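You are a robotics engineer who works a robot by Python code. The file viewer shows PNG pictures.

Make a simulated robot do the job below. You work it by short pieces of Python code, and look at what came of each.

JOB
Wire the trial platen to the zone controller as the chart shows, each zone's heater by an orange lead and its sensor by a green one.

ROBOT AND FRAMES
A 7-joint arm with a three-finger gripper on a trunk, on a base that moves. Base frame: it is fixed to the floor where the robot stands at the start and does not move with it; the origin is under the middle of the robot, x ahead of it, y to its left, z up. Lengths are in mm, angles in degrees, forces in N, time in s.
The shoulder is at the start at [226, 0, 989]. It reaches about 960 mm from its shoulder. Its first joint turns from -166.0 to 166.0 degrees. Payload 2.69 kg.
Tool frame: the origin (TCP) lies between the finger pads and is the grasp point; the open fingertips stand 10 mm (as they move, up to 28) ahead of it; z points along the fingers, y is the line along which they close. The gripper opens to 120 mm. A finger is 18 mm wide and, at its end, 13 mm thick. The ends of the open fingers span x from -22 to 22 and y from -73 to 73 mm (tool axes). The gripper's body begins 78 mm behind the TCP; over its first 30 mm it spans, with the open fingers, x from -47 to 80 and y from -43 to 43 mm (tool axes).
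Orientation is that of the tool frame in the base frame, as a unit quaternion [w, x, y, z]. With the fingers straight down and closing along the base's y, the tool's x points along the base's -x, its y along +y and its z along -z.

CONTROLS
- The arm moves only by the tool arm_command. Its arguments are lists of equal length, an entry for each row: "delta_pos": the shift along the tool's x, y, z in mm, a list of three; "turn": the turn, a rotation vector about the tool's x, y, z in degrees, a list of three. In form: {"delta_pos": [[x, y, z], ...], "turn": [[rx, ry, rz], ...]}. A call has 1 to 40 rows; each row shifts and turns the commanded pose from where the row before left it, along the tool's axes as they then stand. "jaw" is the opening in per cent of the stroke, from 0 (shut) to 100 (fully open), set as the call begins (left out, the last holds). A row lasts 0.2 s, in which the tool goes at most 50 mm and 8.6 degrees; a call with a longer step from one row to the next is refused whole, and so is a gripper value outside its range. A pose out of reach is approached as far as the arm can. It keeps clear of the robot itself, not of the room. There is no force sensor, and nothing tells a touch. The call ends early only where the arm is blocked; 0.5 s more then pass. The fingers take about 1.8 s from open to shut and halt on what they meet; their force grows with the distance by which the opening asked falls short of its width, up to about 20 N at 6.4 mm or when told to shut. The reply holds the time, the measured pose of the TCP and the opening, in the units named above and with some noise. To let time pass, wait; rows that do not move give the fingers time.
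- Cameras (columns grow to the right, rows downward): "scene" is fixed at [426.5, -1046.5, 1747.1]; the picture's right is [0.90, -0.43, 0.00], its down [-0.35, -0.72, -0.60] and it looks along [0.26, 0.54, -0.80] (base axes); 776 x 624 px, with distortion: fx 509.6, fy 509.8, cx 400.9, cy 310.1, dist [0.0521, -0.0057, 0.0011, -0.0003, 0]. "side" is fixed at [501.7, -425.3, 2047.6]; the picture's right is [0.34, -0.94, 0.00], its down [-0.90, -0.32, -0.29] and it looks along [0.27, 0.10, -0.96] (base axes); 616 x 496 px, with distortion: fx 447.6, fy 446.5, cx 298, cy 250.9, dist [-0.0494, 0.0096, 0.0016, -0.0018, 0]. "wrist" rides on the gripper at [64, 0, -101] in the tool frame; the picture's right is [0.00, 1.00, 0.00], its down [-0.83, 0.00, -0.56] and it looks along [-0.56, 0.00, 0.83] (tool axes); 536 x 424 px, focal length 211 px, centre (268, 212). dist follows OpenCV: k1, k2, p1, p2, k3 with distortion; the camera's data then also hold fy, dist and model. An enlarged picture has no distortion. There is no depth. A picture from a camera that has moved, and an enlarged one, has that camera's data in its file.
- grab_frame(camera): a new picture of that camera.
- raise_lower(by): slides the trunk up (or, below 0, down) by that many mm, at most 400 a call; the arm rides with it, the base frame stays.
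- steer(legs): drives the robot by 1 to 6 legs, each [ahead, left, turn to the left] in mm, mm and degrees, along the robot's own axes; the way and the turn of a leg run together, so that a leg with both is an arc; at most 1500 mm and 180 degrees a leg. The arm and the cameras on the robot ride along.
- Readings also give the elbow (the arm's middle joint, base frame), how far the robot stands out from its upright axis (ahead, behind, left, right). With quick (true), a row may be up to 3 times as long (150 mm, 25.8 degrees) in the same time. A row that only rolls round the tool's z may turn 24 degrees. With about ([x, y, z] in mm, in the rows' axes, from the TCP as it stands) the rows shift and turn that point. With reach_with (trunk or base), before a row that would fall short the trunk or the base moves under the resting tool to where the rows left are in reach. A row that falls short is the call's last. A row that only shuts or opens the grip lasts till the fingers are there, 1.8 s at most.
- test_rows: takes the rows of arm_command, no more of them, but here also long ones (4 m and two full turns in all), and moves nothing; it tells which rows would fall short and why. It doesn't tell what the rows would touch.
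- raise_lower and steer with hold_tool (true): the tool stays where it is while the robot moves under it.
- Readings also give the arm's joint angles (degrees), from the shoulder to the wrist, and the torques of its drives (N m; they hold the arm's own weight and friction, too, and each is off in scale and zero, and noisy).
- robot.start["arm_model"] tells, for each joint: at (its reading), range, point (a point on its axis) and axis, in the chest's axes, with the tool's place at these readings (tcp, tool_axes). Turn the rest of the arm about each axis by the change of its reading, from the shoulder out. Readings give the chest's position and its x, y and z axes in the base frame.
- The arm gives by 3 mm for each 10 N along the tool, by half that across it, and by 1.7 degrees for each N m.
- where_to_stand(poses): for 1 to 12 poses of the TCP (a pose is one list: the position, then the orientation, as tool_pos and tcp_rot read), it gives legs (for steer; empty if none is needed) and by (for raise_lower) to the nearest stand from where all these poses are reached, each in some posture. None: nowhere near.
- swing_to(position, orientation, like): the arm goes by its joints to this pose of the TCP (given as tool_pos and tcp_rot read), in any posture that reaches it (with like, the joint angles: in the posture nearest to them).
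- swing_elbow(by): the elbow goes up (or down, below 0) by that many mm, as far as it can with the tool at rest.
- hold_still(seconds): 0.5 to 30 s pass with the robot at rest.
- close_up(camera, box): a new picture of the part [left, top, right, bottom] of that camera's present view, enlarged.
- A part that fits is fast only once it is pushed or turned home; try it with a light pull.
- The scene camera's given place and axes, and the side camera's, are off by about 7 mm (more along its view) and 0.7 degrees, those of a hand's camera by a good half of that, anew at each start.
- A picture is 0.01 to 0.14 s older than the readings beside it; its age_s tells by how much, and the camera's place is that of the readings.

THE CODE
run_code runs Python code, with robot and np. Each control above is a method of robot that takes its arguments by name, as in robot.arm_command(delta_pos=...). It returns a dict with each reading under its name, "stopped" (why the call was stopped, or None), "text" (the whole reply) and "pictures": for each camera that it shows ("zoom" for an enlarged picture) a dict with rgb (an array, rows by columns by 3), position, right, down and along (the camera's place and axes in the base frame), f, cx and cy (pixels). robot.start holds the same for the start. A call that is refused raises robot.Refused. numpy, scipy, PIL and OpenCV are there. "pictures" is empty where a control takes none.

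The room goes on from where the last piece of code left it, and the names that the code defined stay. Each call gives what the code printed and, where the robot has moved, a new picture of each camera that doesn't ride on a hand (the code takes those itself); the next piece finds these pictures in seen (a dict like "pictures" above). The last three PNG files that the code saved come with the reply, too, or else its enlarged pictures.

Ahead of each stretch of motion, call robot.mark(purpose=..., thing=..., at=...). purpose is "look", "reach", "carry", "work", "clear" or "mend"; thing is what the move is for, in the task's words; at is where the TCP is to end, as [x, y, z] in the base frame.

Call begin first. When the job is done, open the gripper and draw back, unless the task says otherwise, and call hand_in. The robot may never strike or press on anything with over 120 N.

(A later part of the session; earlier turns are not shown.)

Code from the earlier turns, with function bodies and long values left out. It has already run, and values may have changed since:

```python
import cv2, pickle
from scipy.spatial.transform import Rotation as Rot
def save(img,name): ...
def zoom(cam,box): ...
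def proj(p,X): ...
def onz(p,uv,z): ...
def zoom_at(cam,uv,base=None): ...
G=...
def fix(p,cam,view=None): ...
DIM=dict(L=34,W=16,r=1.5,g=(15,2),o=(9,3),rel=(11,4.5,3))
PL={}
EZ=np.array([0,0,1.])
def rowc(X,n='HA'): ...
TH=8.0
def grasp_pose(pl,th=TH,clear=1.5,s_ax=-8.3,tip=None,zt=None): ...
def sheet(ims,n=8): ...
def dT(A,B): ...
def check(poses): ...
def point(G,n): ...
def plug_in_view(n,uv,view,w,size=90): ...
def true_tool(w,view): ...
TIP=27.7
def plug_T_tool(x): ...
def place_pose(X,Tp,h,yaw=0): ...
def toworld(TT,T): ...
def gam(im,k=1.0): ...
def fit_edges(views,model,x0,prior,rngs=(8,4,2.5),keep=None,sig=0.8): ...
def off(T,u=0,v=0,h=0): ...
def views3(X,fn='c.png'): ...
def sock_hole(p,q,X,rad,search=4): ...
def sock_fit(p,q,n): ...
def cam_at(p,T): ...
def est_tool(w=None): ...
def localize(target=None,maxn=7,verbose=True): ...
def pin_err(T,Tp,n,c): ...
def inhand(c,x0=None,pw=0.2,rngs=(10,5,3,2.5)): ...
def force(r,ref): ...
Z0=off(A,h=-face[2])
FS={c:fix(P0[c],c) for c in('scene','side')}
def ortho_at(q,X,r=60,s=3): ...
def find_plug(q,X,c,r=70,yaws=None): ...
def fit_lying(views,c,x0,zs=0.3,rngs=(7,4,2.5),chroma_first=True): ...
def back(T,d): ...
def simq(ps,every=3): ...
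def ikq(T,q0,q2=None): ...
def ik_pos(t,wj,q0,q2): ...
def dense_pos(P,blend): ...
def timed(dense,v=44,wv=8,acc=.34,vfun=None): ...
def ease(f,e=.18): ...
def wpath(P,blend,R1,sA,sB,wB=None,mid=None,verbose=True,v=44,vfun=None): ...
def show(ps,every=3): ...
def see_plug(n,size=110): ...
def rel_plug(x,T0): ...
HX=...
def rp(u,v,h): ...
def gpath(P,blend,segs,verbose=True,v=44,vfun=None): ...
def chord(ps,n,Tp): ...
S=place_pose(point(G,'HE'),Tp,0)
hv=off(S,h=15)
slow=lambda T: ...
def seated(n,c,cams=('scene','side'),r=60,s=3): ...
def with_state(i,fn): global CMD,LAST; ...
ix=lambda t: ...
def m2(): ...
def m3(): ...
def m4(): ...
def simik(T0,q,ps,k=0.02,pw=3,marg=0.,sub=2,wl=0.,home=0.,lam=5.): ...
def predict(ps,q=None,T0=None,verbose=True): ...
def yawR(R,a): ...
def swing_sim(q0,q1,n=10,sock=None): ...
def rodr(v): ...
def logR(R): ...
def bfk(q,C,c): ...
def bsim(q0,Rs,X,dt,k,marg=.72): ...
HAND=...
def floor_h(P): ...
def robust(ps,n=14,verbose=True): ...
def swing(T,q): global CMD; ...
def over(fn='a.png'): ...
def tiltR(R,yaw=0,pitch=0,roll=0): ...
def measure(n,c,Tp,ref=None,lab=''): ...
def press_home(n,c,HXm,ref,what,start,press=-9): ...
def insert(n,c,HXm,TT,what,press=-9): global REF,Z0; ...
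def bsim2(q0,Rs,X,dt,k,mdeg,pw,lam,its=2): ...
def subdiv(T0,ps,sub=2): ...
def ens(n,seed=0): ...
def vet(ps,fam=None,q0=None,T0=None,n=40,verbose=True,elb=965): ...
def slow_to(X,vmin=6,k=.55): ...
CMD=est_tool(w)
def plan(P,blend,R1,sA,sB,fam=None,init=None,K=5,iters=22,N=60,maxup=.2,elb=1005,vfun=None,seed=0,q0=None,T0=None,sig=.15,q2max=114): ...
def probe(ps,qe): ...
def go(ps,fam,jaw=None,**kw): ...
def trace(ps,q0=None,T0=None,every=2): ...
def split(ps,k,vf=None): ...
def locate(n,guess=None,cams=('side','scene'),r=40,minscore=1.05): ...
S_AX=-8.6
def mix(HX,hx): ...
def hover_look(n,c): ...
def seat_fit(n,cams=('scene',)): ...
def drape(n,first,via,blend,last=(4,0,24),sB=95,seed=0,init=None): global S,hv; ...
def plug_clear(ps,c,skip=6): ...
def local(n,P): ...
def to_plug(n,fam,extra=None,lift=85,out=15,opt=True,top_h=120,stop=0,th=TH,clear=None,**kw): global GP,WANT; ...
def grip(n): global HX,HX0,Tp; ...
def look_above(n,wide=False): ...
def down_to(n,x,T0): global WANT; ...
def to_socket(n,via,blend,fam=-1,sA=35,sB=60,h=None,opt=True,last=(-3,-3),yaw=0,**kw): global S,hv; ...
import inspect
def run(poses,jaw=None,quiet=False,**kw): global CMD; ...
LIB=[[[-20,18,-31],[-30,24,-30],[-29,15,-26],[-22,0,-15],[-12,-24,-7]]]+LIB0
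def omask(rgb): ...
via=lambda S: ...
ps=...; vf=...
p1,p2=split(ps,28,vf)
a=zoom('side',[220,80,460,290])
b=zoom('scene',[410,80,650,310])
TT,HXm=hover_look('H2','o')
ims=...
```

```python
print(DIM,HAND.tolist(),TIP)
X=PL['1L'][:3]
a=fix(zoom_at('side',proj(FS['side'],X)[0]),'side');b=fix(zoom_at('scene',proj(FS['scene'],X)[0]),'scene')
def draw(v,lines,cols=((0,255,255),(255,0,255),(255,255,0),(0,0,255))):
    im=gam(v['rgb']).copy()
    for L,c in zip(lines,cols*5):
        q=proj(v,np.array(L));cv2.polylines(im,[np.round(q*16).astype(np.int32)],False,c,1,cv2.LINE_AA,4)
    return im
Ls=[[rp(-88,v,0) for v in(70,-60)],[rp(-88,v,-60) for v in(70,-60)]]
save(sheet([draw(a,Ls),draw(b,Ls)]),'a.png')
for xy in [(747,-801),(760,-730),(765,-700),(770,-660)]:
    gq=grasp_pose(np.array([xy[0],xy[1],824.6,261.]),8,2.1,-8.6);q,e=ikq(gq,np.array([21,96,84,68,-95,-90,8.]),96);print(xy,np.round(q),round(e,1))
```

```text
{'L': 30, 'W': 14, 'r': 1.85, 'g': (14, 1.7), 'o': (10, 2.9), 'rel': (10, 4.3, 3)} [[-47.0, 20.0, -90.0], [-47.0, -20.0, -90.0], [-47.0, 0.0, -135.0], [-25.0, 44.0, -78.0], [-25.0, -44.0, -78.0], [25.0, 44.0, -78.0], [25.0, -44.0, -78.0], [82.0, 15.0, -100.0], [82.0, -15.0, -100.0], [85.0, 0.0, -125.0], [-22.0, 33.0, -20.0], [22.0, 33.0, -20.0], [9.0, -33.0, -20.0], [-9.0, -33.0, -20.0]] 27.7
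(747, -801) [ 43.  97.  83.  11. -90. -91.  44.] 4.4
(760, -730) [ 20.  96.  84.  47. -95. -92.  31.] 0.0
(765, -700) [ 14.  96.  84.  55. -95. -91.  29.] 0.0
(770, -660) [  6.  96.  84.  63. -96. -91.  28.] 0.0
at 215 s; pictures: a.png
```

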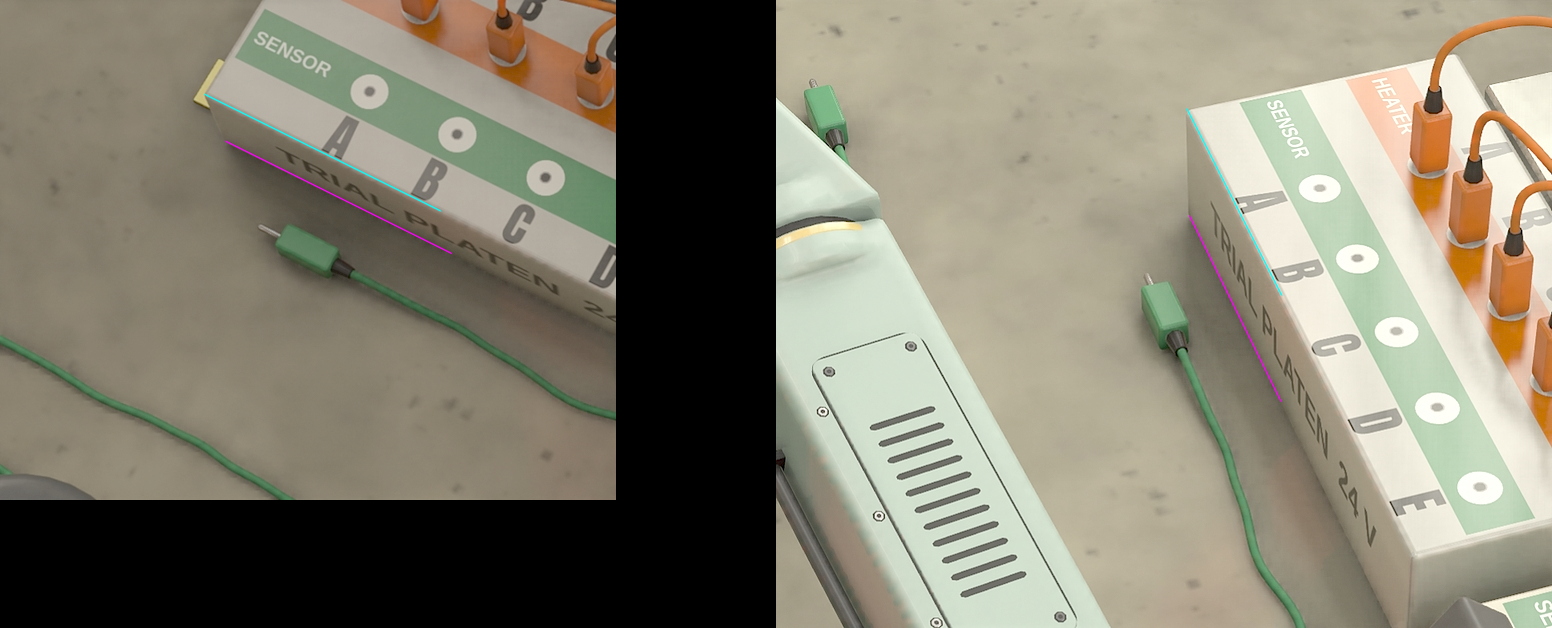

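```python
_gp=grasp_pose
ROLL=0.
def grasp_pose(pl,th=TH,clear=1.5,s_ax=-8.3,tip=None,zt=None):
    R,p=_gp(pl,th,clear,s_ax,tip,zt)
    if ROLL:
        a=np.array([np.cos(np.radians(pl[3])),np.sin(np.radians(pl[3])),0]);Q=Rot.from_rotvec(np.radians(ROLL)*a).as_matrix();c=np.array(pl[:3],float)
        R,p=Q@R,c+Q@(p-c)
    return R,p
ROLL=-5.
g=grasp_pose(PL['1L'],8,3.3,S_AX)
for P in [(0,-31.6,-25.6),(0,-43,-78),(9,-10.5,27.7),(-9,-10.5,27.7),(22,10.5,27.7),(-22,10.5,27.7),(22,20,26),(-22,20,26),(85,0,-125)]:
    print(P,np.round(rowc(g[0]@np.array(P)+g[1]),1))
print('table h',rowc(np.r_[PL['1L'][:2],PL['1L'][2]-7]))
g,ps,ok=to_plug('1L',1,stop=28,clear=3.3,iters=28,top_h=135)
print(ok,len(ps),check(ps),np.round(WANT,2));trace(ps,every=3)
```

```text
(0, -31.6, -25.6) [-94.9 -14.8   1.5]
(0, -43, -78) [-88.1 -22.2  54.1]
(9, -10.5, 27.7) [-111.2  -16.2  -54.2]
(-9, -10.5, 27.7) [-111.3    1.6  -51.7]
(22, 10.5, 27.7) [-132.   -28.9  -57.8]
(-22, 10.5, 27.7) [-132.2   14.7  -51.7]
(22, 20, 26) [-141.7  -29.   -57. ]
(-22, 20, 26) [-141.8   14.5  -50.9]
(85, 0, -125) [-134.7 -112.5   85. ]
table h [-121.7    1.3  -60.2]
28 rows; elbow min 1024, end 1077..1145; fam 1.00; err 2.1/2.9; step 13/14; margin 0 j2; hand clr 14 wrist 110; end [-54, 112, 94, 89, 77, 85, 63] OK
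plan cost 22.6 -> 16.6 offsets [[-13, -26, -5], [-26, -33, -20], [-23, -20, -25], [-21, -4, -23], [-22, 3, -18]]
29 rows; elbow min 999, end 1076..1122; fam 1.00; err 1.7/2.1; step 16/18; margin 6 j2; hand clr 14 wrist 110; end [-54, 108, 91, 89, 81, 89, 62] OK
True 31 every row is in reach [-0.3  0.   1.9 -5.  -0.   0.7]
0 [ -23. -369.   34.] [-24, 100, 104, 112, -9, -78, 75] 1042
3 [ -90. -357.   82.] [-31, 104, 99, 127, -9, -84, 76] 1070
6 [-106. -309.  134.] [-49, 105, 101, 133, 19, -62, 72] 1079
9 [-114. -249.  134.] [-69, 98, 95, 126, 51, -18, 56] 1041
12 [-119. -198.  128.] [-73, 95, 82, 116, 54, 22, 56] 1029
15 [-124. -149.  122.] [-69, 104, 78, 102, 48, 52, 61] 1081
18 [-131.  -78.  112.] [-62, 108, 80, 83, 48, 81, 74] 1109
21 [-133.  -37.   85.] [-58, 115, 86, 85, 62, 86, 71] 1143
24 [-129.  -18.   26.] [-54, 113, 92, 89, 77, 88, 63] 1128
27 [-127.  -16.    6.] [-54, 109, 90, 89, 81, 89, 62] 1105
30 [-127.  -15.    1.] [-54, 107, 89, 89, 83, 90, 62] 1094
at 215 s; pictures: scene, side
```

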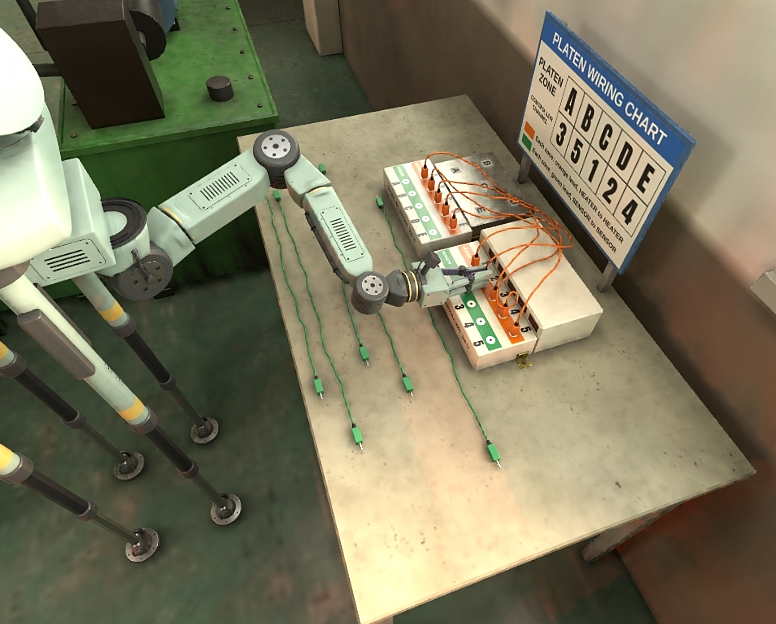

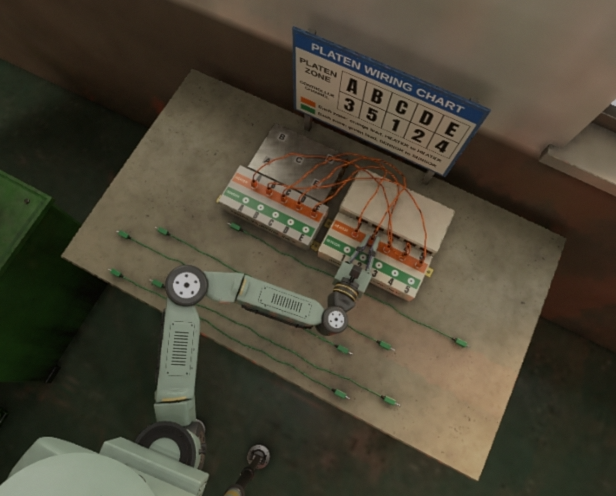

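```python
robot.mark(purpose='reach',thing='green lead for zone D, left plug',at=g[1].tolist())
go(ps,1,jaw=22)
x,T0=look_above('1L')
_=seat_fit('H2')
```

```text
t 221.3 pos [842.5, -113.0, 876.8] w 22.5 q [-54, 108, 91, 90, 81, 89, 62] elbow [507, 43, 1102] chest z 989.1 stop None
   meas-cmd [-2.   0.1 -2.1] rot(tool) [-0.29, 0.08, -0.12]
1L [851.6 -96.9 824.8  81.4] vs before [ 0.   0.7  0.3 -0.3] 0.26 171 tool-cmd [-2.   0.8 -2.2]
H2 gap 0.16 yaw -0.8 0.2 90
at 221 s; pictures: scene, side, a.png
```

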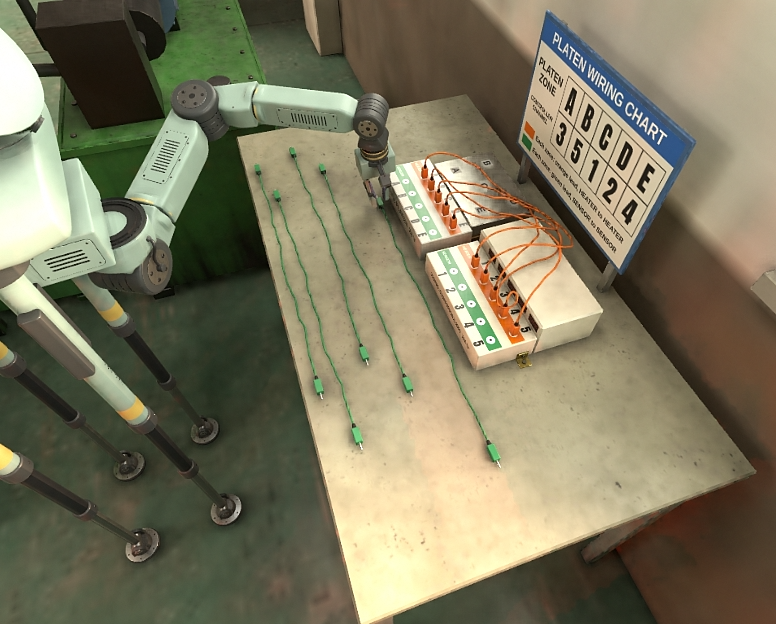

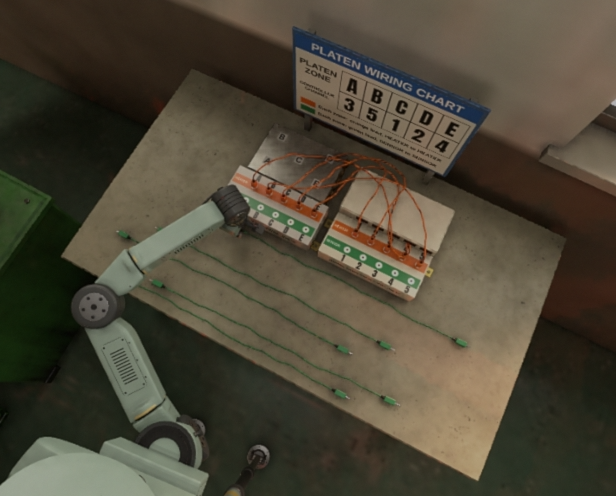

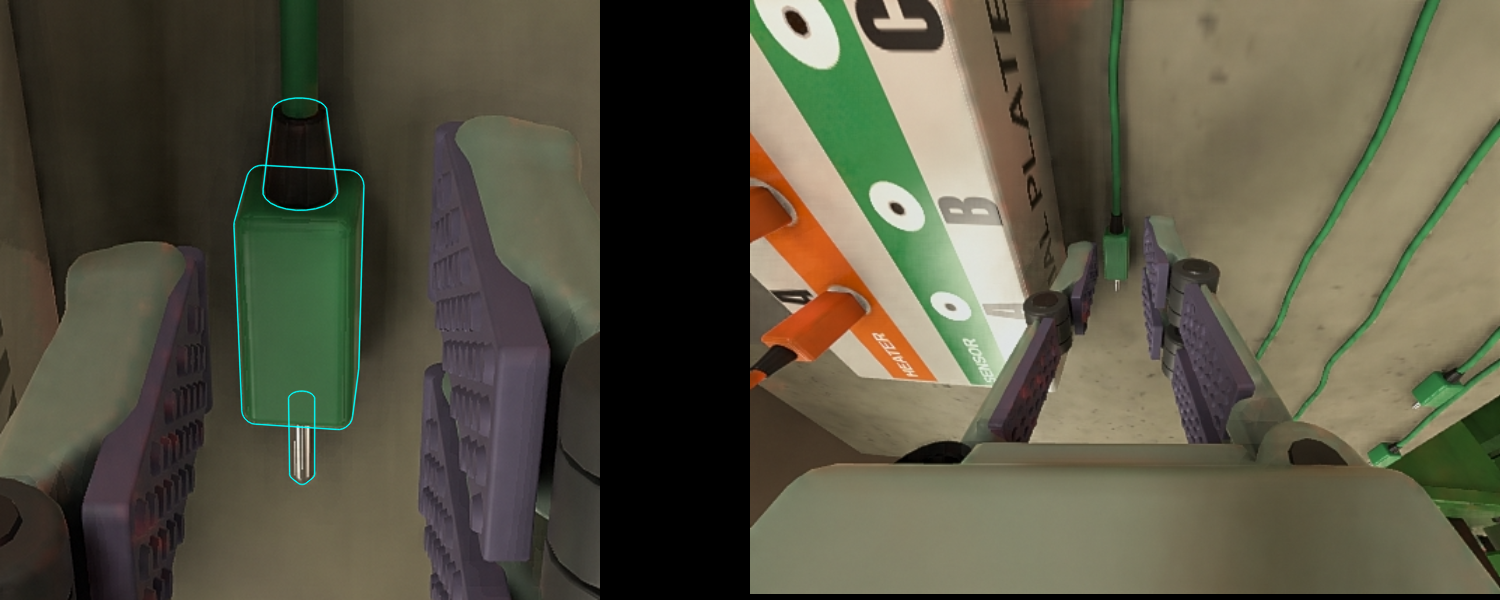

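```python
down_to('1L',x,T0)
grip('1L')
ROLL=0.
```

```text
1L seen [850.6, -97.1, 825.2, 81.6] vs fixed [-1.0, -0.1, 0.4, 0.2] 0.19 256 tool-cmd [-1.8  2.5 -1.3]
rel [1.67, 0.38, 1.55, -4.79, -0.13, 0.47] vs wanted [ 2.   0.4 -0.3  0.2 -0.1 -0.2]
correct
1L seen [850.9, -97.4, 825.4, 81.5] vs fixed [-0.7, -0.4, 0.6, 0.1] 0.2 256 tool-cmd [-1.8  2.3 -1. ]
rel [-0.18, -0.2, 2.07, -4.84, -0.08, 0.49]
t 224.3 pos [844.5, -110.9, 851.7] w 14.2 q [-54, 106, 93, 90, 83, 87, 62] elbow [509, 44, 1090] chest z 989.2 stop None
   meas-cmd [-3.9  0.5 -1.6] rot(tool) [-0.36, 0.17, 0.23]
in hand [-2.58, -0.1, 2.37, -0.03, -0.09, 0.64] 0.2 47
HX [-2.32, -0.1, 1.9, -0.03, -0.09, 0.64]
at 224 s; pictures: scene, side, a.png
```

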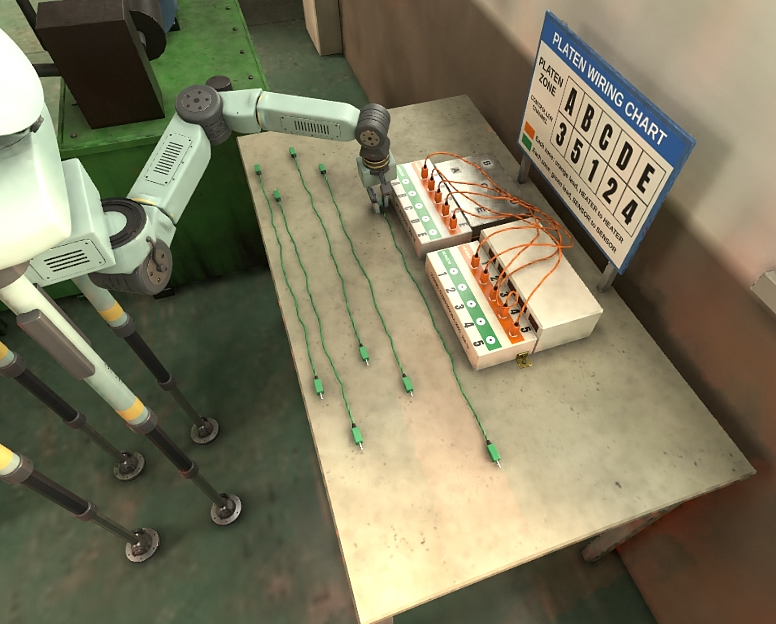

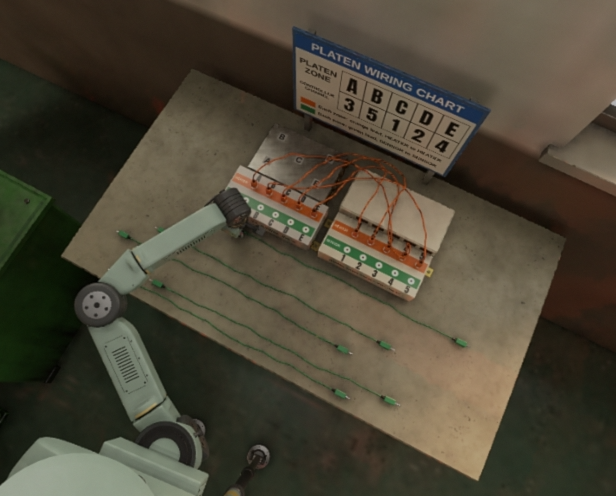

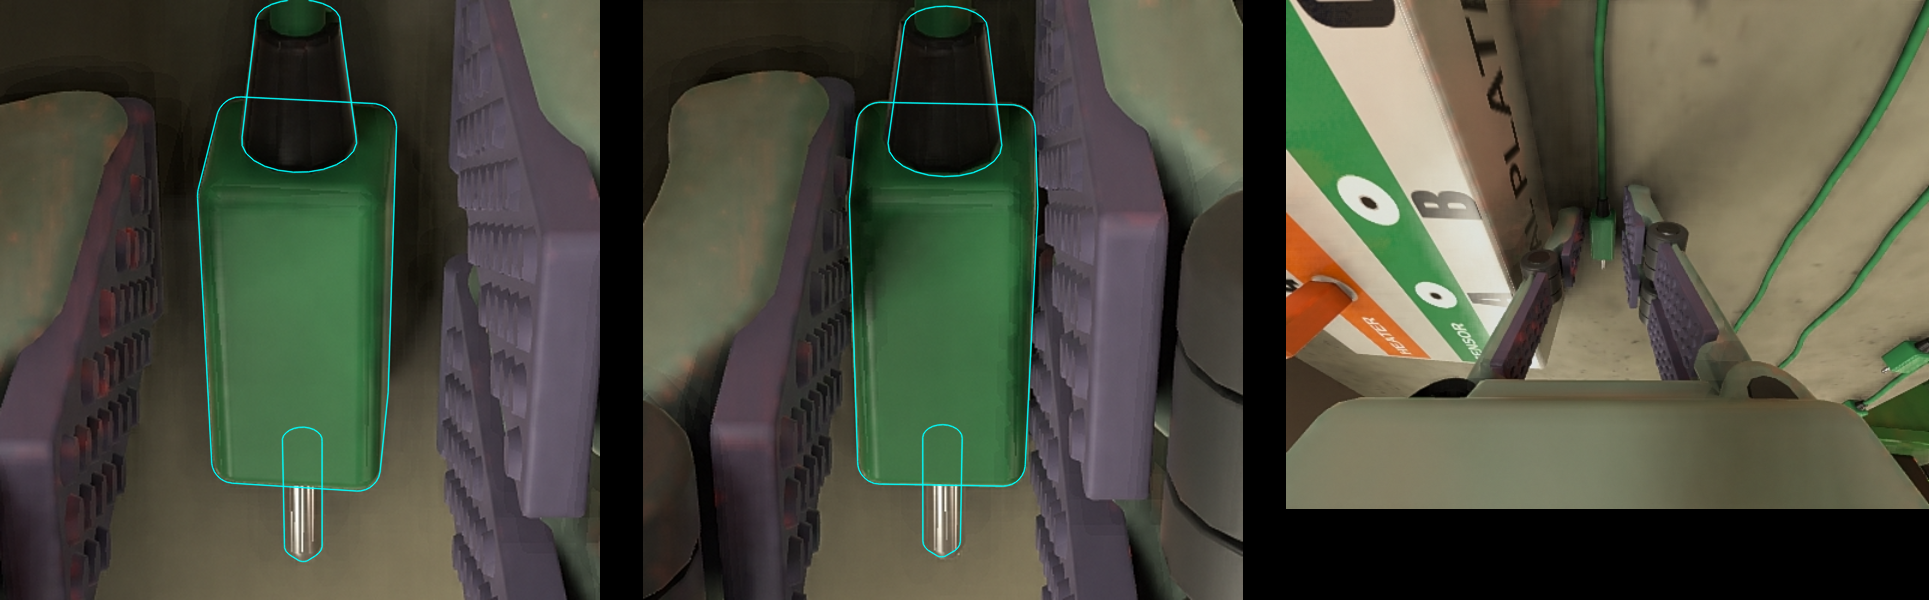

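```python
LIB=[[[-9,17,-24],[-27,22,-30],[-27,11,-29],[-23,-2,-19],[-5,-29,-19]]]+LIB
ps,ok=to_socket('SD',lambda S:[CMD[1]+[-14,2,140],rp(-190,-15,225),off(S,-75,8,65)[1]],[70,70,45],sA=60,sB=75,last=(-6,0,10),iters=28)
print(len(ps));trace(ps,every=3)
```

```text
plan cost 34.4 -> 20.6 offsets [[-12, 24, -21], [-25, 24, -41], [-25, 1, -42], [-22, -7, -29], [-8, -18, -19]]
32 rows; elbow min 1008, end 1008..1063; fam -1.00; err 1.7/2.7; step 15/16; margin 0 j6; hand clr -1 wrist 125; end [-63, 101, 100, 129, -2, -57, 77] OK
cleared
plug clearance 19 at [ -91. -144.   65.] | hand -3 [  9. -33. -20.] [-123.  -13.  -21.]
34
0 [-124.  -13.  -10.] [-54, 107, 91, 89, 82, 89, 62] 1094
3 [-135.  -13.   79.] [-52, 109, 83, 76, 71, 101, 73] 1111
6 [-143.  -13.  117.] [-45, 107, 82, 54, 56, 115, 84] 1101
9 [-157.  -14.  156.] [-49, 112, 94, 48, 25, 113, 91] 1119
12 [-173.  -17.  188.] [-68, 108, 84, 70, 17, 89, 88] 1106
15 [-179.  -43.  192.] [-83, 103, 79, 95, 14, 60, 78] 1078
18 [-172.  -71.  166.] [-92, 99, 82, 117, 16, 24, 73] 1050
21 [-162. -100.  135.] [-91, 100, 90, 135, 16, -18, 74] 1054
24 [-142. -132.   98.] [-75, 111, 94, 141, -7, -55, 72] 1118
27 [ -88. -144.   64.] [-65, 104, 99, 132, -4, -57, 75] 1071
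30 [ -76. -145.   52.] [-63, 101, 100, 129, -2, -57, 76] 1054
33 [ -75. -145.   50.] [-63, 101, 100, 129, -2, -57, 77] 1049
at 224 s; pictures: scene, side
```

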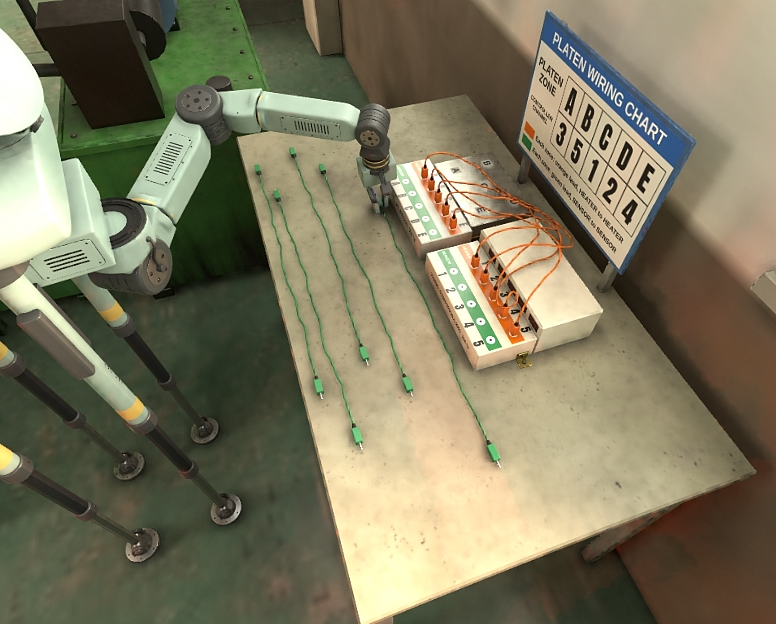

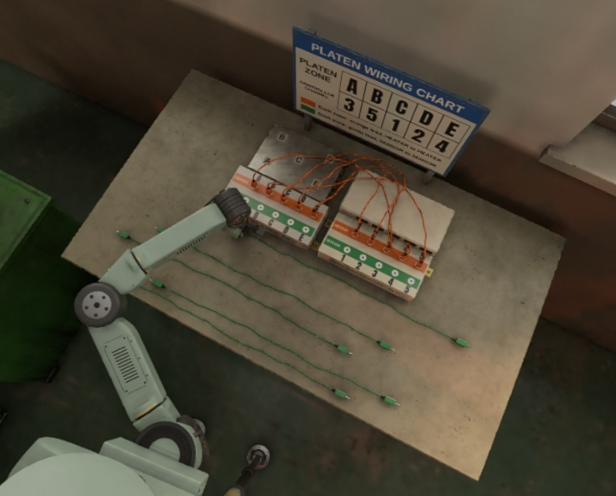

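```python
import io,contextlib,time,re
def best_plan(P,bl,R1,sA,sB,fam,inits,vf,elb=975,**kw):
    out=[]
    for i,init in enumerate(inits):
        f=io.StringIO()
        with contextlib.redirect_stdout(f):
            p=plan(P,bl,R1,sA,sB,fam,init=init,vfun=vf,seed=i,**kw);ok,qe=vet(p,fam,elb=elb)
        tx=f.getvalue();c=float(re.search(r'-> ([\d.]+)',tx).group(1));mg=float(re.search(r'margin (-?\d+)',tx).group(1))
        print(tx.strip());out.append((c+(0 if ok else 100)+max(0,5-mg)*.5,i,p,ok,qe))
    out.sort(key=lambda t:t[:2])
    for c,i,p,ok,qe in out:
        if ok and probe(p,qe).startswith('every'): print('chose',i);return p,True
    return out[0][2],False
def to_socket2(n,via,blend,inits,sA=35,sB=75,last=(-6,0,10),fam=-1,**kw):
    global S,hv
    c='o' if n[0]=='H' else 'g';S=off(place_pose(point(G,n),plug_T_tool(HX),0,0),1.5,-.4,2.6);h=DIM[c][0]+4.5;hv=off(S,h=h)
    P=list(via(S))+[off(S,last[0],last[1],h+last[2])[1],hv[1]];vf=slow_to(hv[1],7,.6)
    p,ok=best_plan(P,list(blend)+[8],S[0],sA,sB,fam,inits,vf,**kw);p=p+[hv,hv];plug_clear(p,c);return p,ok
t0=time.time()
ps,ok=to_socket2('SD',lambda S:[CMD[1]+[-14,2,125],rp(-200,-15,230),off(S,-75,8,65)[1]],[70,70,45],LIB,sA=45,iters=28)
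print(ok,len(ps),time.time()-t0);trace(ps,every=3)
```

```text
plan cost 34.4 -> 20.6 offsets [[-13, 27, -23], [-29, 23, -40], [-26, 2, -39], [-20, -7, -29], [-8, -18, -20]]
32 rows; elbow min 1008, end 1008..1061; fam -1.00; err 2.5/2.8; step 14/16; margin 0 j6; hand clr -1 wrist 125; end [-63, 101, 100, 129, -2, -57, 77] OK
plan cost 30.5 -> 20.6 offsets [[-22, 28, -21], [-31, 21, -33], [-31, 1, -33], [-20, -14, -22], [-12, -20, -7]]
31 rows; elbow min 1009, end 1009..1074; fam -1.00; err 2.3/3.0; step 16/17; margin 0 j6; hand clr -1 wrist 125; end [-63, 102, 101, 129, -2, -57, 75] OK
plan cost 148.9 -> 21.9 offsets [[-28, 23, -33], [-22, 7, -41], [-20, -15, -34], [-11, -21, -22], [-7, -27, -9]]
33 rows; elbow min 1006, end 1006..1086; fam -1.00; err 2.2/3.2; step 15/17; margin 0 j6; hand clr -1 wrist 125; end [-63, 102, 101, 129, -2, -57, 75] OK
plan cost 63.0 -> 21.0 offsets [[-22, 25, -30], [-29, 15, -43], [-31, 2, -41], [-19, -7, -32], [-8, -19, -13]]
32 rows; elbow min 1008, end 1008..1084; fam -1.00; err 2.1/2.7; step 15/16; margin 0 j6; hand clr -1 wrist 125; end [-63, 102, 101, 129, -2, -57, 75] OK
plan cost 147.9 -> 127.3 offsets [[-4, -9, 0], [-2, -9, -2], [2, -9, -6], [4, -11, -7], [5, -11, -9]]
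25 rows; elbow min 727, end 727..742; fam 1.00; err 15.0/24.6; step 13/15; margin 0 j5; hand clr -1 wrist 133; end [-56, 42, 63, 129, 164, 63, -29] BAD
chose 0
plug clearance 19 at [ -90. -144.   65.] | hand -3 [  9. -33. -20.] [-123.  -13.  -21.]
True 34 83.60537958145142
0 [-125.  -13.  -10.] [-54, 107, 91, 89, 82, 89, 62] 1094
3 [-135.  -13.   70.] [-51, 108, 84, 75, 70, 102, 75] 1106
6 [-145.  -13.  106.] [-44, 109, 88, 52, 51, 115, 88] 1107
9 [-158.  -13.  143.] [-49, 111, 97, 48, 23, 113, 92] 1115
12 [-176.  -15.  180.] [-69, 110, 87, 71, 14, 89, 87] 1113
15 [-188.  -38.  199.] [-85, 107, 80, 96, 12, 59, 78] 1098
18 [-177.  -70.  170.] [-93, 100, 82, 119, 14, 23, 76] 1058
21 [-165. -100.  137.] [-91, 100, 89, 136, 14, -18, 76] 1055
24 [-142. -132.   98.] [-74, 110, 94, 141, -8, -56, 73] 1112
27 [ -88. -144.   64.] [-65, 103, 99, 132, -4, -57, 76] 1067
30 [ -76. -145.   52.] [-63, 101, 100, 129, -2, -57, 77] 1051
33 [ -75. -145.   50.] [-63, 100, 100, 129, -2, -57, 78] 1047
at 224 s; pictures: scene, side
```

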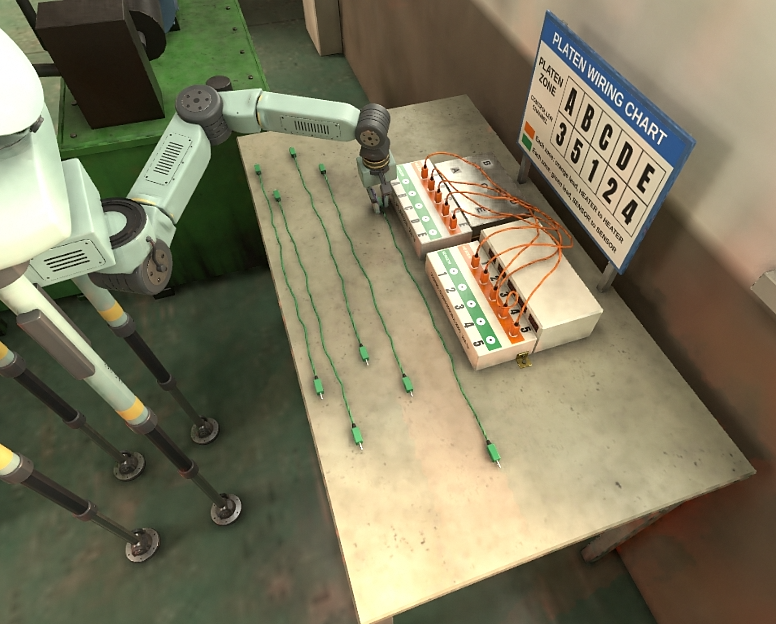

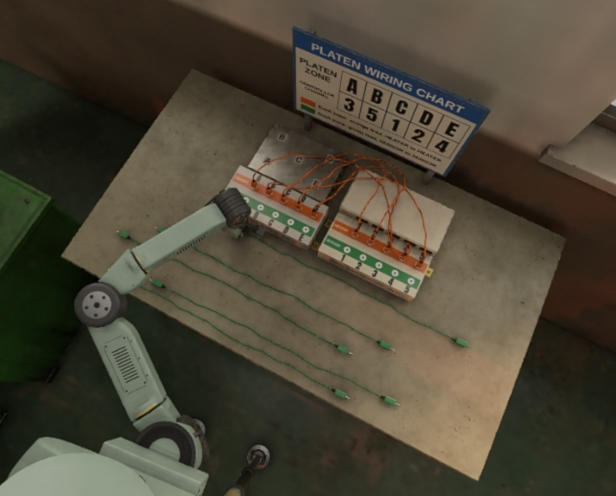

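```python
src=inspect.getsource(plan).replace('.3*np.clip(14-mg.min((1,2)),0,None)','.3*np.clip(14-mg.min((1,2)),0,None)+1.2*np.clip(7-mg.min((1,2)),0,None)+6*np.clip(14-mg.min(2),0,None).mean(1)/7')
PLAN_SRC=src;exec(src)
ini=[[[-22,28,-21],[-31,21,-33],[-31,1,-33],[-20,-14,-22],[-12,-20,-7]],[[-24,8,-23],[-30,5,-32],[-28,-5,-32],[-18,-15,-22],[-8,-22,-10]],LIB[0],LIB[3]]
ps,ok=to_socket2('SD',lambda S:[CMD[1]+[-14,2,125],rp(-200,-15,230),off(S,-75,8,65)[1]],[70,70,45],ini,sA=45,iters=34)
print(ok,len(ps));trace(ps,every=3)
```

```text
plan cost 33.6 -> 30.3 offsets [[-18, 14, -32], [-31, 9, -36], [-22, -8, -25], [-8, -20, -16], [-5, -32, -16]]
33 rows; elbow min 979, end 1009..1110; fam -1.00; err 2.6/3.6; step 15/18; margin 1 j2; hand clr -1 wrist 125; end [-62, 105, 102, 129, -1, -57, 72] OK
plan cost 46.9 -> 30.7 offsets [[-20, 14, -21], [-28, 8, -30], [-28, -1, -24], [-16, -16, -13], [-16, -23, -15]]
31 rows; elbow min 1004, end 1016..1113; fam -1.00; err 4.2/4.6; step 18/20; margin 0 j2; hand clr -1 wrist 125; end [-62, 106, 103, 129, -1, -57, 70] OK
plan cost 39.6 -> 28.5 offsets [[-13, 15, -25], [-25, 12, -37], [-26, 1, -35], [-15, -9, -19], [9, -37, -18]]
34 rows; elbow min 1002, end 1002..1099; fam -1.00; err 2.9/3.7; step 15/18; margin 5 j2; hand clr -1 wrist 125; end [-63, 103, 101, 129, -2, -57, 75] OK
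plan cost 66.7 -> 29.1 offsets [[-9, 15, -38], [-22, -1, -52], [-19, -10, -44], [-1, -21, -23], [8, -37, -17]]
35 rows; elbow min 997, end 1002..1099; fam -1.00; err 1.9/2.5; step 16/20; margin 5 j2; hand clr -1 wrist 125; end [-63, 102, 101, 129, -2, -57, 75] OK
chose 2
plug clearance 19 at [ -91. -144.   66.] | hand -2 [  9. -33. -20.] [-123.  -13.  -21.]
True 36
0 [-125.  -13.  -10.] [-54, 107, 91, 89, 82, 89, 62] 1094
3 [-136.  -13.   73.] [-54, 107, 81, 79, 71, 99, 76] 1101
6 [-148.  -13.  115.] [-53, 104, 76, 64, 55, 107, 86] 1083
9 [-164.  -14.  156.] [-61, 98, 70, 67, 40, 100, 80] 1054
12 [-184.  -19.  196.] [-75, 93, 65, 86, 35, 78, 65] 1021
15 [-185.  -50.  190.] [-88, 94, 68, 110, 44, 46, 45] 1023
18 [-178.  -70.  170.] [-95, 95, 79, 127, 64, 11, 41] 1026
21 [-167.  -96.  141.] [-90, 103, 99, 134, 58, -30, 58] 1066
24 [-158. -115.  121.] [-83, 113, 99, 141, 20, -46, 65] 1124
27 [-118. -141.   80.] [-68, 111, 99, 137, -5, -57, 69] 1114
30 [ -82. -145.   60.] [-63, 105, 101, 131, -3, -57, 73] 1078
33 [ -75. -145.   50.] [-63, 103, 101, 129, -2, -57, 75] 1062
at 224 s; pictures: scene, side
```

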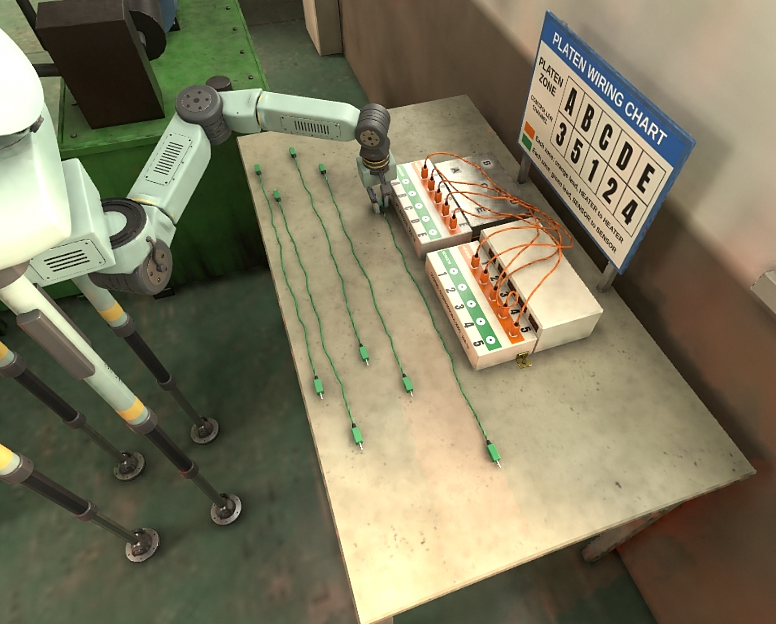

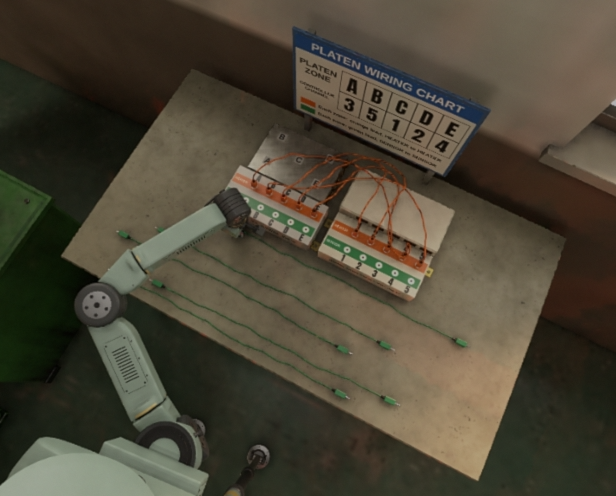

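```python
robot.mark(purpose='carry',thing='green lead to platen zone D sensor socket',at=S[1].tolist())
r=go(ps,-1)
TT,HXm=hover_look('SD','g')
```

```text
t 231.6 pos [874.9, -248.3, 927.2] w 14.2 q [-63, 101, 100, 130, -2, -57, 78] elbow [467, 88, 1052] chest z 990.5 stop None
   meas-cmd [-2.9  0.5 -1. ] rot(tool) [-0.19, -0.27, 0.25]
sockets [('SD', 62), ('SB', 87), ('SA', 85), ('S1', 79)] max res 0.8 shift [-0.95, 1.12, -1.89, 0.14, 0.01, -0.1]
in hand [-2.35, -0.1, 2.5, -0.04, -0.08, 0.6] 0.19 47
HXm [-2.08, -0.1, 2.03, -0.03, -0.09, 0.62] tip [-1.62, 1.76, 4.31] tool-cmd [-2.8  2.4 -2.9]
at 232 s; pictures: scene, side, a.png
```

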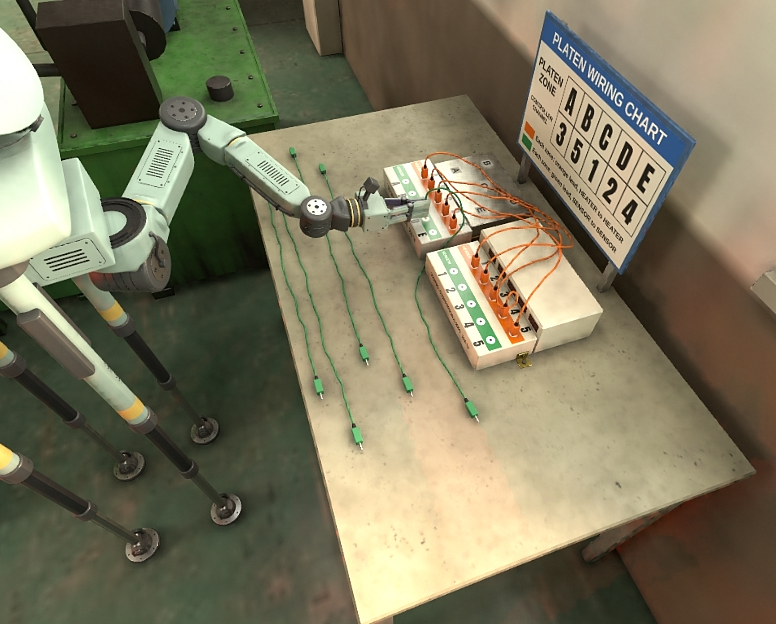

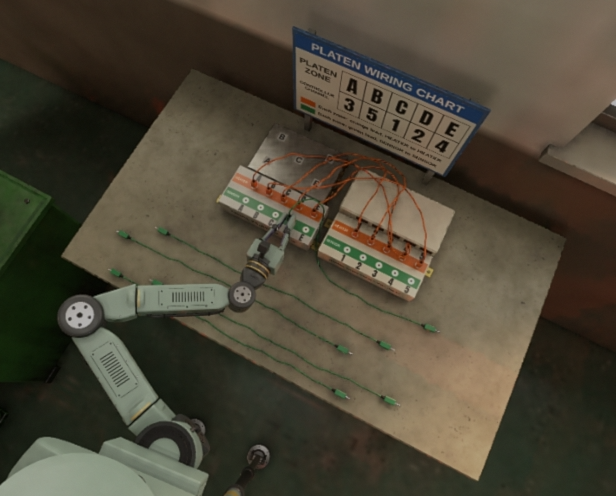

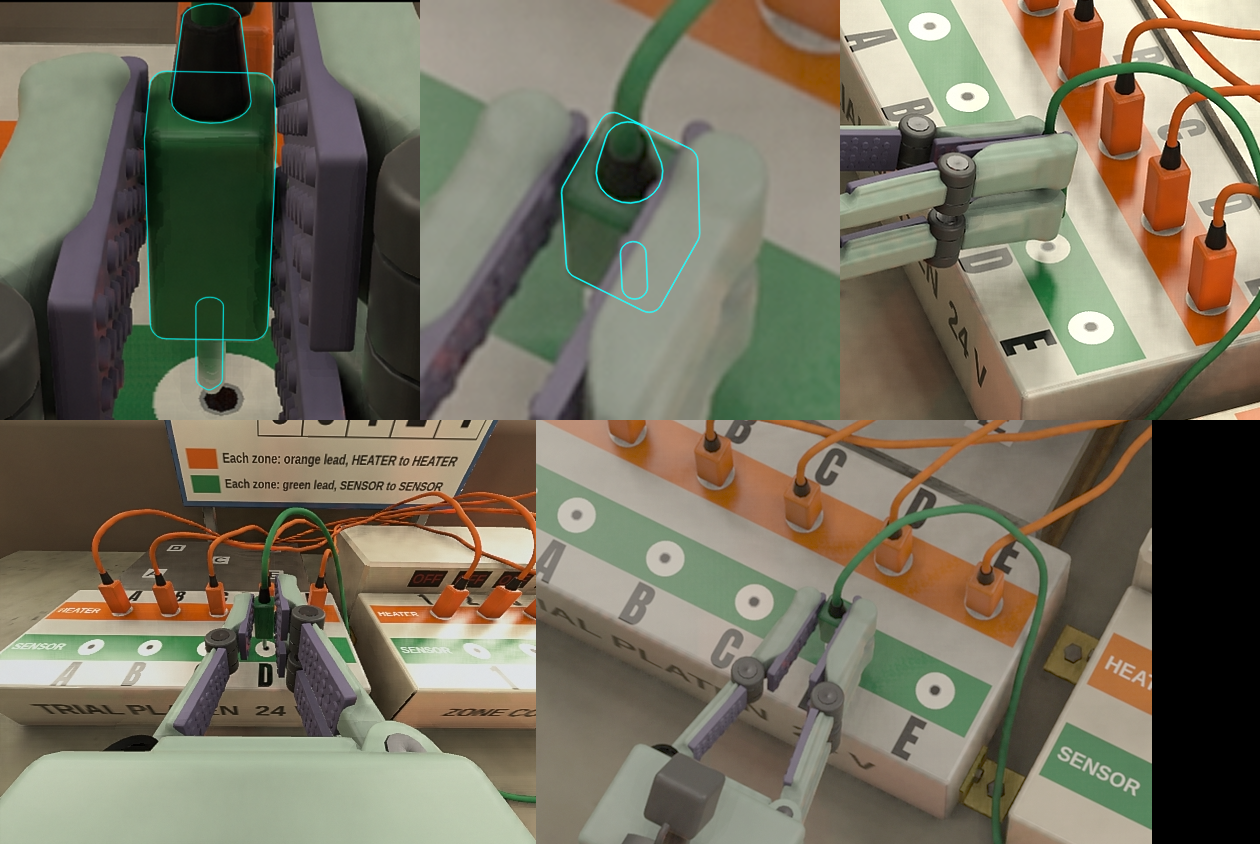

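```python
def insert_g(n,HXm,TT,what,c='g',press=-9,tol=.55):
    global Z0,REF
    Tp=plug_T_tool(HXm);tip,face=pin_err(TT,Tp,n,c);REF=LAST;pl=DIM[c][0]
    Z0=off(CMD,-tip[0],-tip[1],-face[2])
    robot.mark(purpose='work',thing='press the '+what+' home',at=Z0[1].tolist())
    h0=face[2]
    if np.hypot(tip[0],tip[1])>1.3:
        run([off(Z0,h=h) for h in (h0-.3*(h0-pl),pl+1.3)],quiet=True)
        tip,face,TT=measure(n,c,Tp,REF,'over');Z0=off(CMD,-tip[0],-tip[1],-face[2]);h0=face[2]
        hs=[max(pl+.3,h0-.6),pl-2.5,pl-6]
    else: hs=[h0-.3*(h0-pl),pl+.5,pl-2.5,pl-6]
    run([off(Z0,h=h) for h in hs],quiet=True)
    tip,face,TT=measure(n,c,Tp,REF,'entered')
    if tip[2]>-2.4 or np.hypot(tip[0],tip[1])>1.3: print('NOT IN');return False
    return press_home(n,c,HXm,REF,what,pl-10,press)
ok=insert_g('SD',HXm,TT,'green plug in sensor socket D')
hx,_,im,p=inhand('g',HXm);X=point(G,'SD')+20*EZ;a=fix(zoom_at('scene',proj(FS['scene'],X)[0]),'scene')
save(sheet([im,a['rgb']]),'a.png')
```

```text
over tip [0.34, -0.9, 1.73] face [0.39, -0.97, 15.73] n 5 F [-0.3 -0.4  0.1]
entered tip [0.59, 0.44, -4.59] face [0.55, 0.37, 9.41] n 5 F [ 2.6 -0.5  2.5]
in hand [-2.11, -0.1, 2.19, -0.04, -0.08, 0.75] 0.2 48
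pressed tip [0.85, 0.49, -14.29] face [0.66, 0.42, -0.29] n 5 F [-0.3  1.3 15.6]
pulled tip [0.62, 0.37, -14.31] face [0.66, 0.33, -0.31] n 5 F [ 1.5 -0.  -1.2]
HOLDS
in hand [-2.06, -0.1, 2.23, -0.05, -0.08, 0.96] 0.32 48
at 235 s; pictures: scene, side, a.png
```

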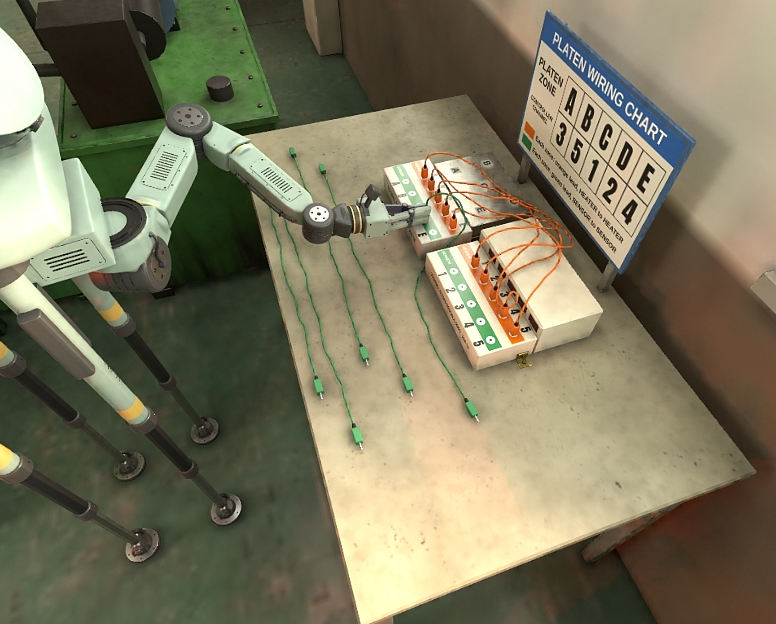

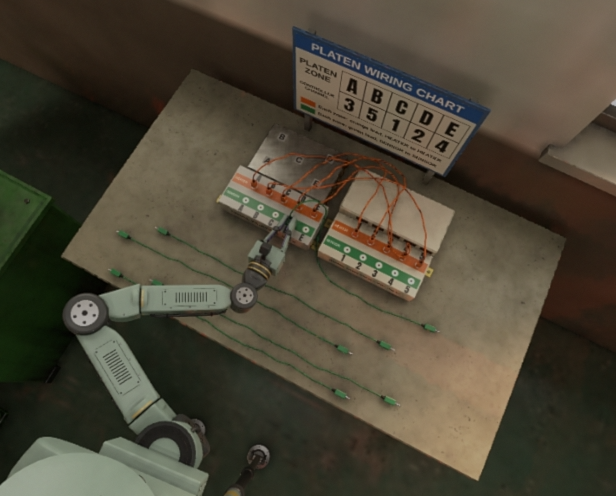

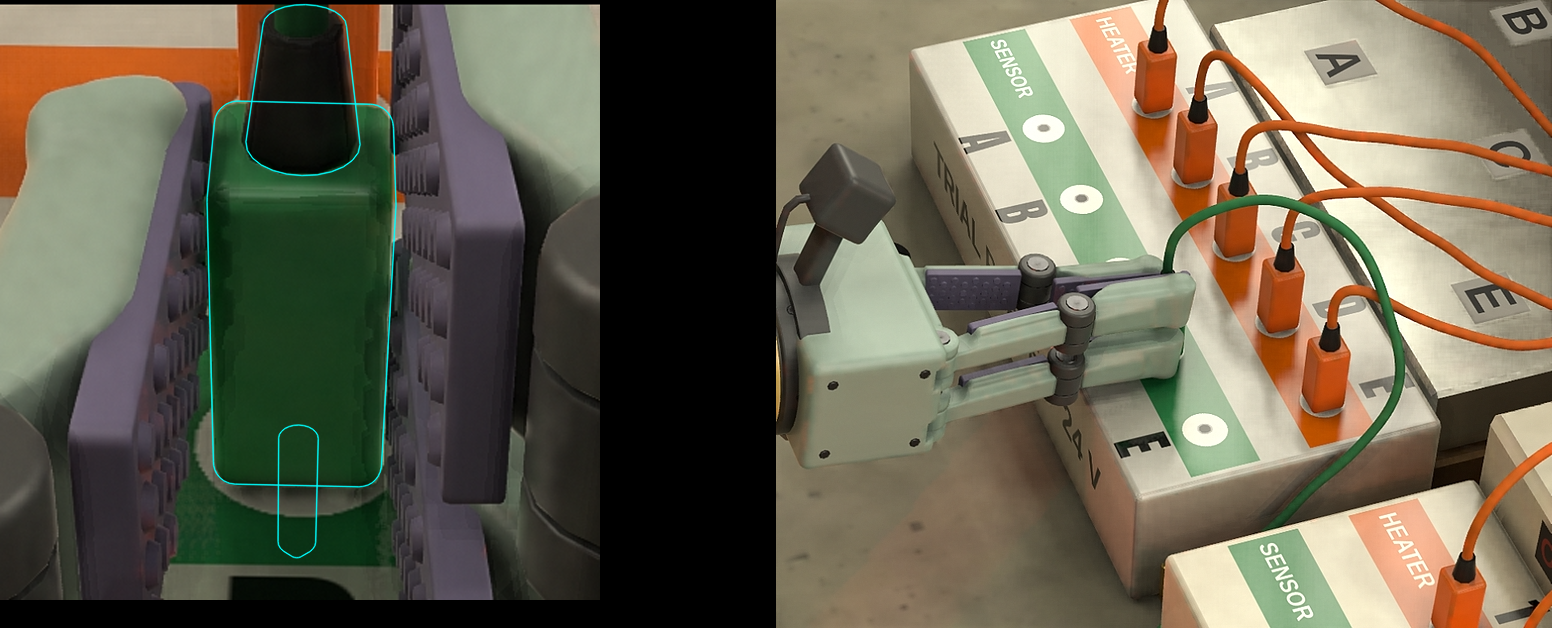

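```python
ims=locate('1R',onz(FS['side'],(431,328),G['zp'][0]));save(sheet(ims),'a.png')
g,ps,ok2=to_plug('1R',-1,opt=True,iters=20);print(ok2,check(ps));trace(ps,every=3)
```

```text
1R scores [1.46, 1.42] [757.2, -709.8, 824.6, 266.9] row [-131.7 -618. ] moved [ 9.6 91.4] 0.25 160
26 rows; elbow min 1014, end 1014..1036; fam -1.00; err 1.1/1.2; step 15/15; margin 5 j6; hand clr 31 wrist 110; end [15, 94, 81, 56, -91, -93, 22] OK
plan cost 20.8 -> 16.6 offsets [[-21, 23, 6], [-18, 21, 2], [-16, 19, -2], [-12, 13, -2], [-7, 6, -3]]
27 rows; elbow min 1031, end 1033..1045; fam -1.00; err 0.8/0.9; step 13/13; margin 6 j4; hand clr 31 wrist 110; end [14, 97, 86, 56, -96, -90, 22] OK
True every row is in reach
0 [ -74. -146.   34.] [-62, 98, 102, 129, 0, -57, 77] 1035
3 [-138. -156.   77.] [-69, 104, 93, 141, -13, -63, 77] 1076
6 [-146. -181.  119.] [-64, 108, 76, 135, -49, -71, 76] 1108
9 [-148. -217.  136.] [-54, 107, 68, 124, -73, -81, 72] 1109
12 [-145. -321.  126.] [-33, 109, 70, 106, -86, -92, 61] 1115
15 [-141. -429.  112.] [-13, 108, 75, 85, -95, -98, 45] 1109
18 [-136. -547.   94.] [8, 106, 79, 60, -99, -100, 31] 1095
21 [-133. -601.   11.] [14, 100, 84, 54, -97, -93, 22] 1053
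24 [-133. -605.  -18.] [14, 97, 85, 56, -96, -91, 22] 1039
27 [-133. -606.  -28.] [14, 97, 86, 56, -96, -90, 22] 1035
at 235 s; pictures: scene, side, a.png
```

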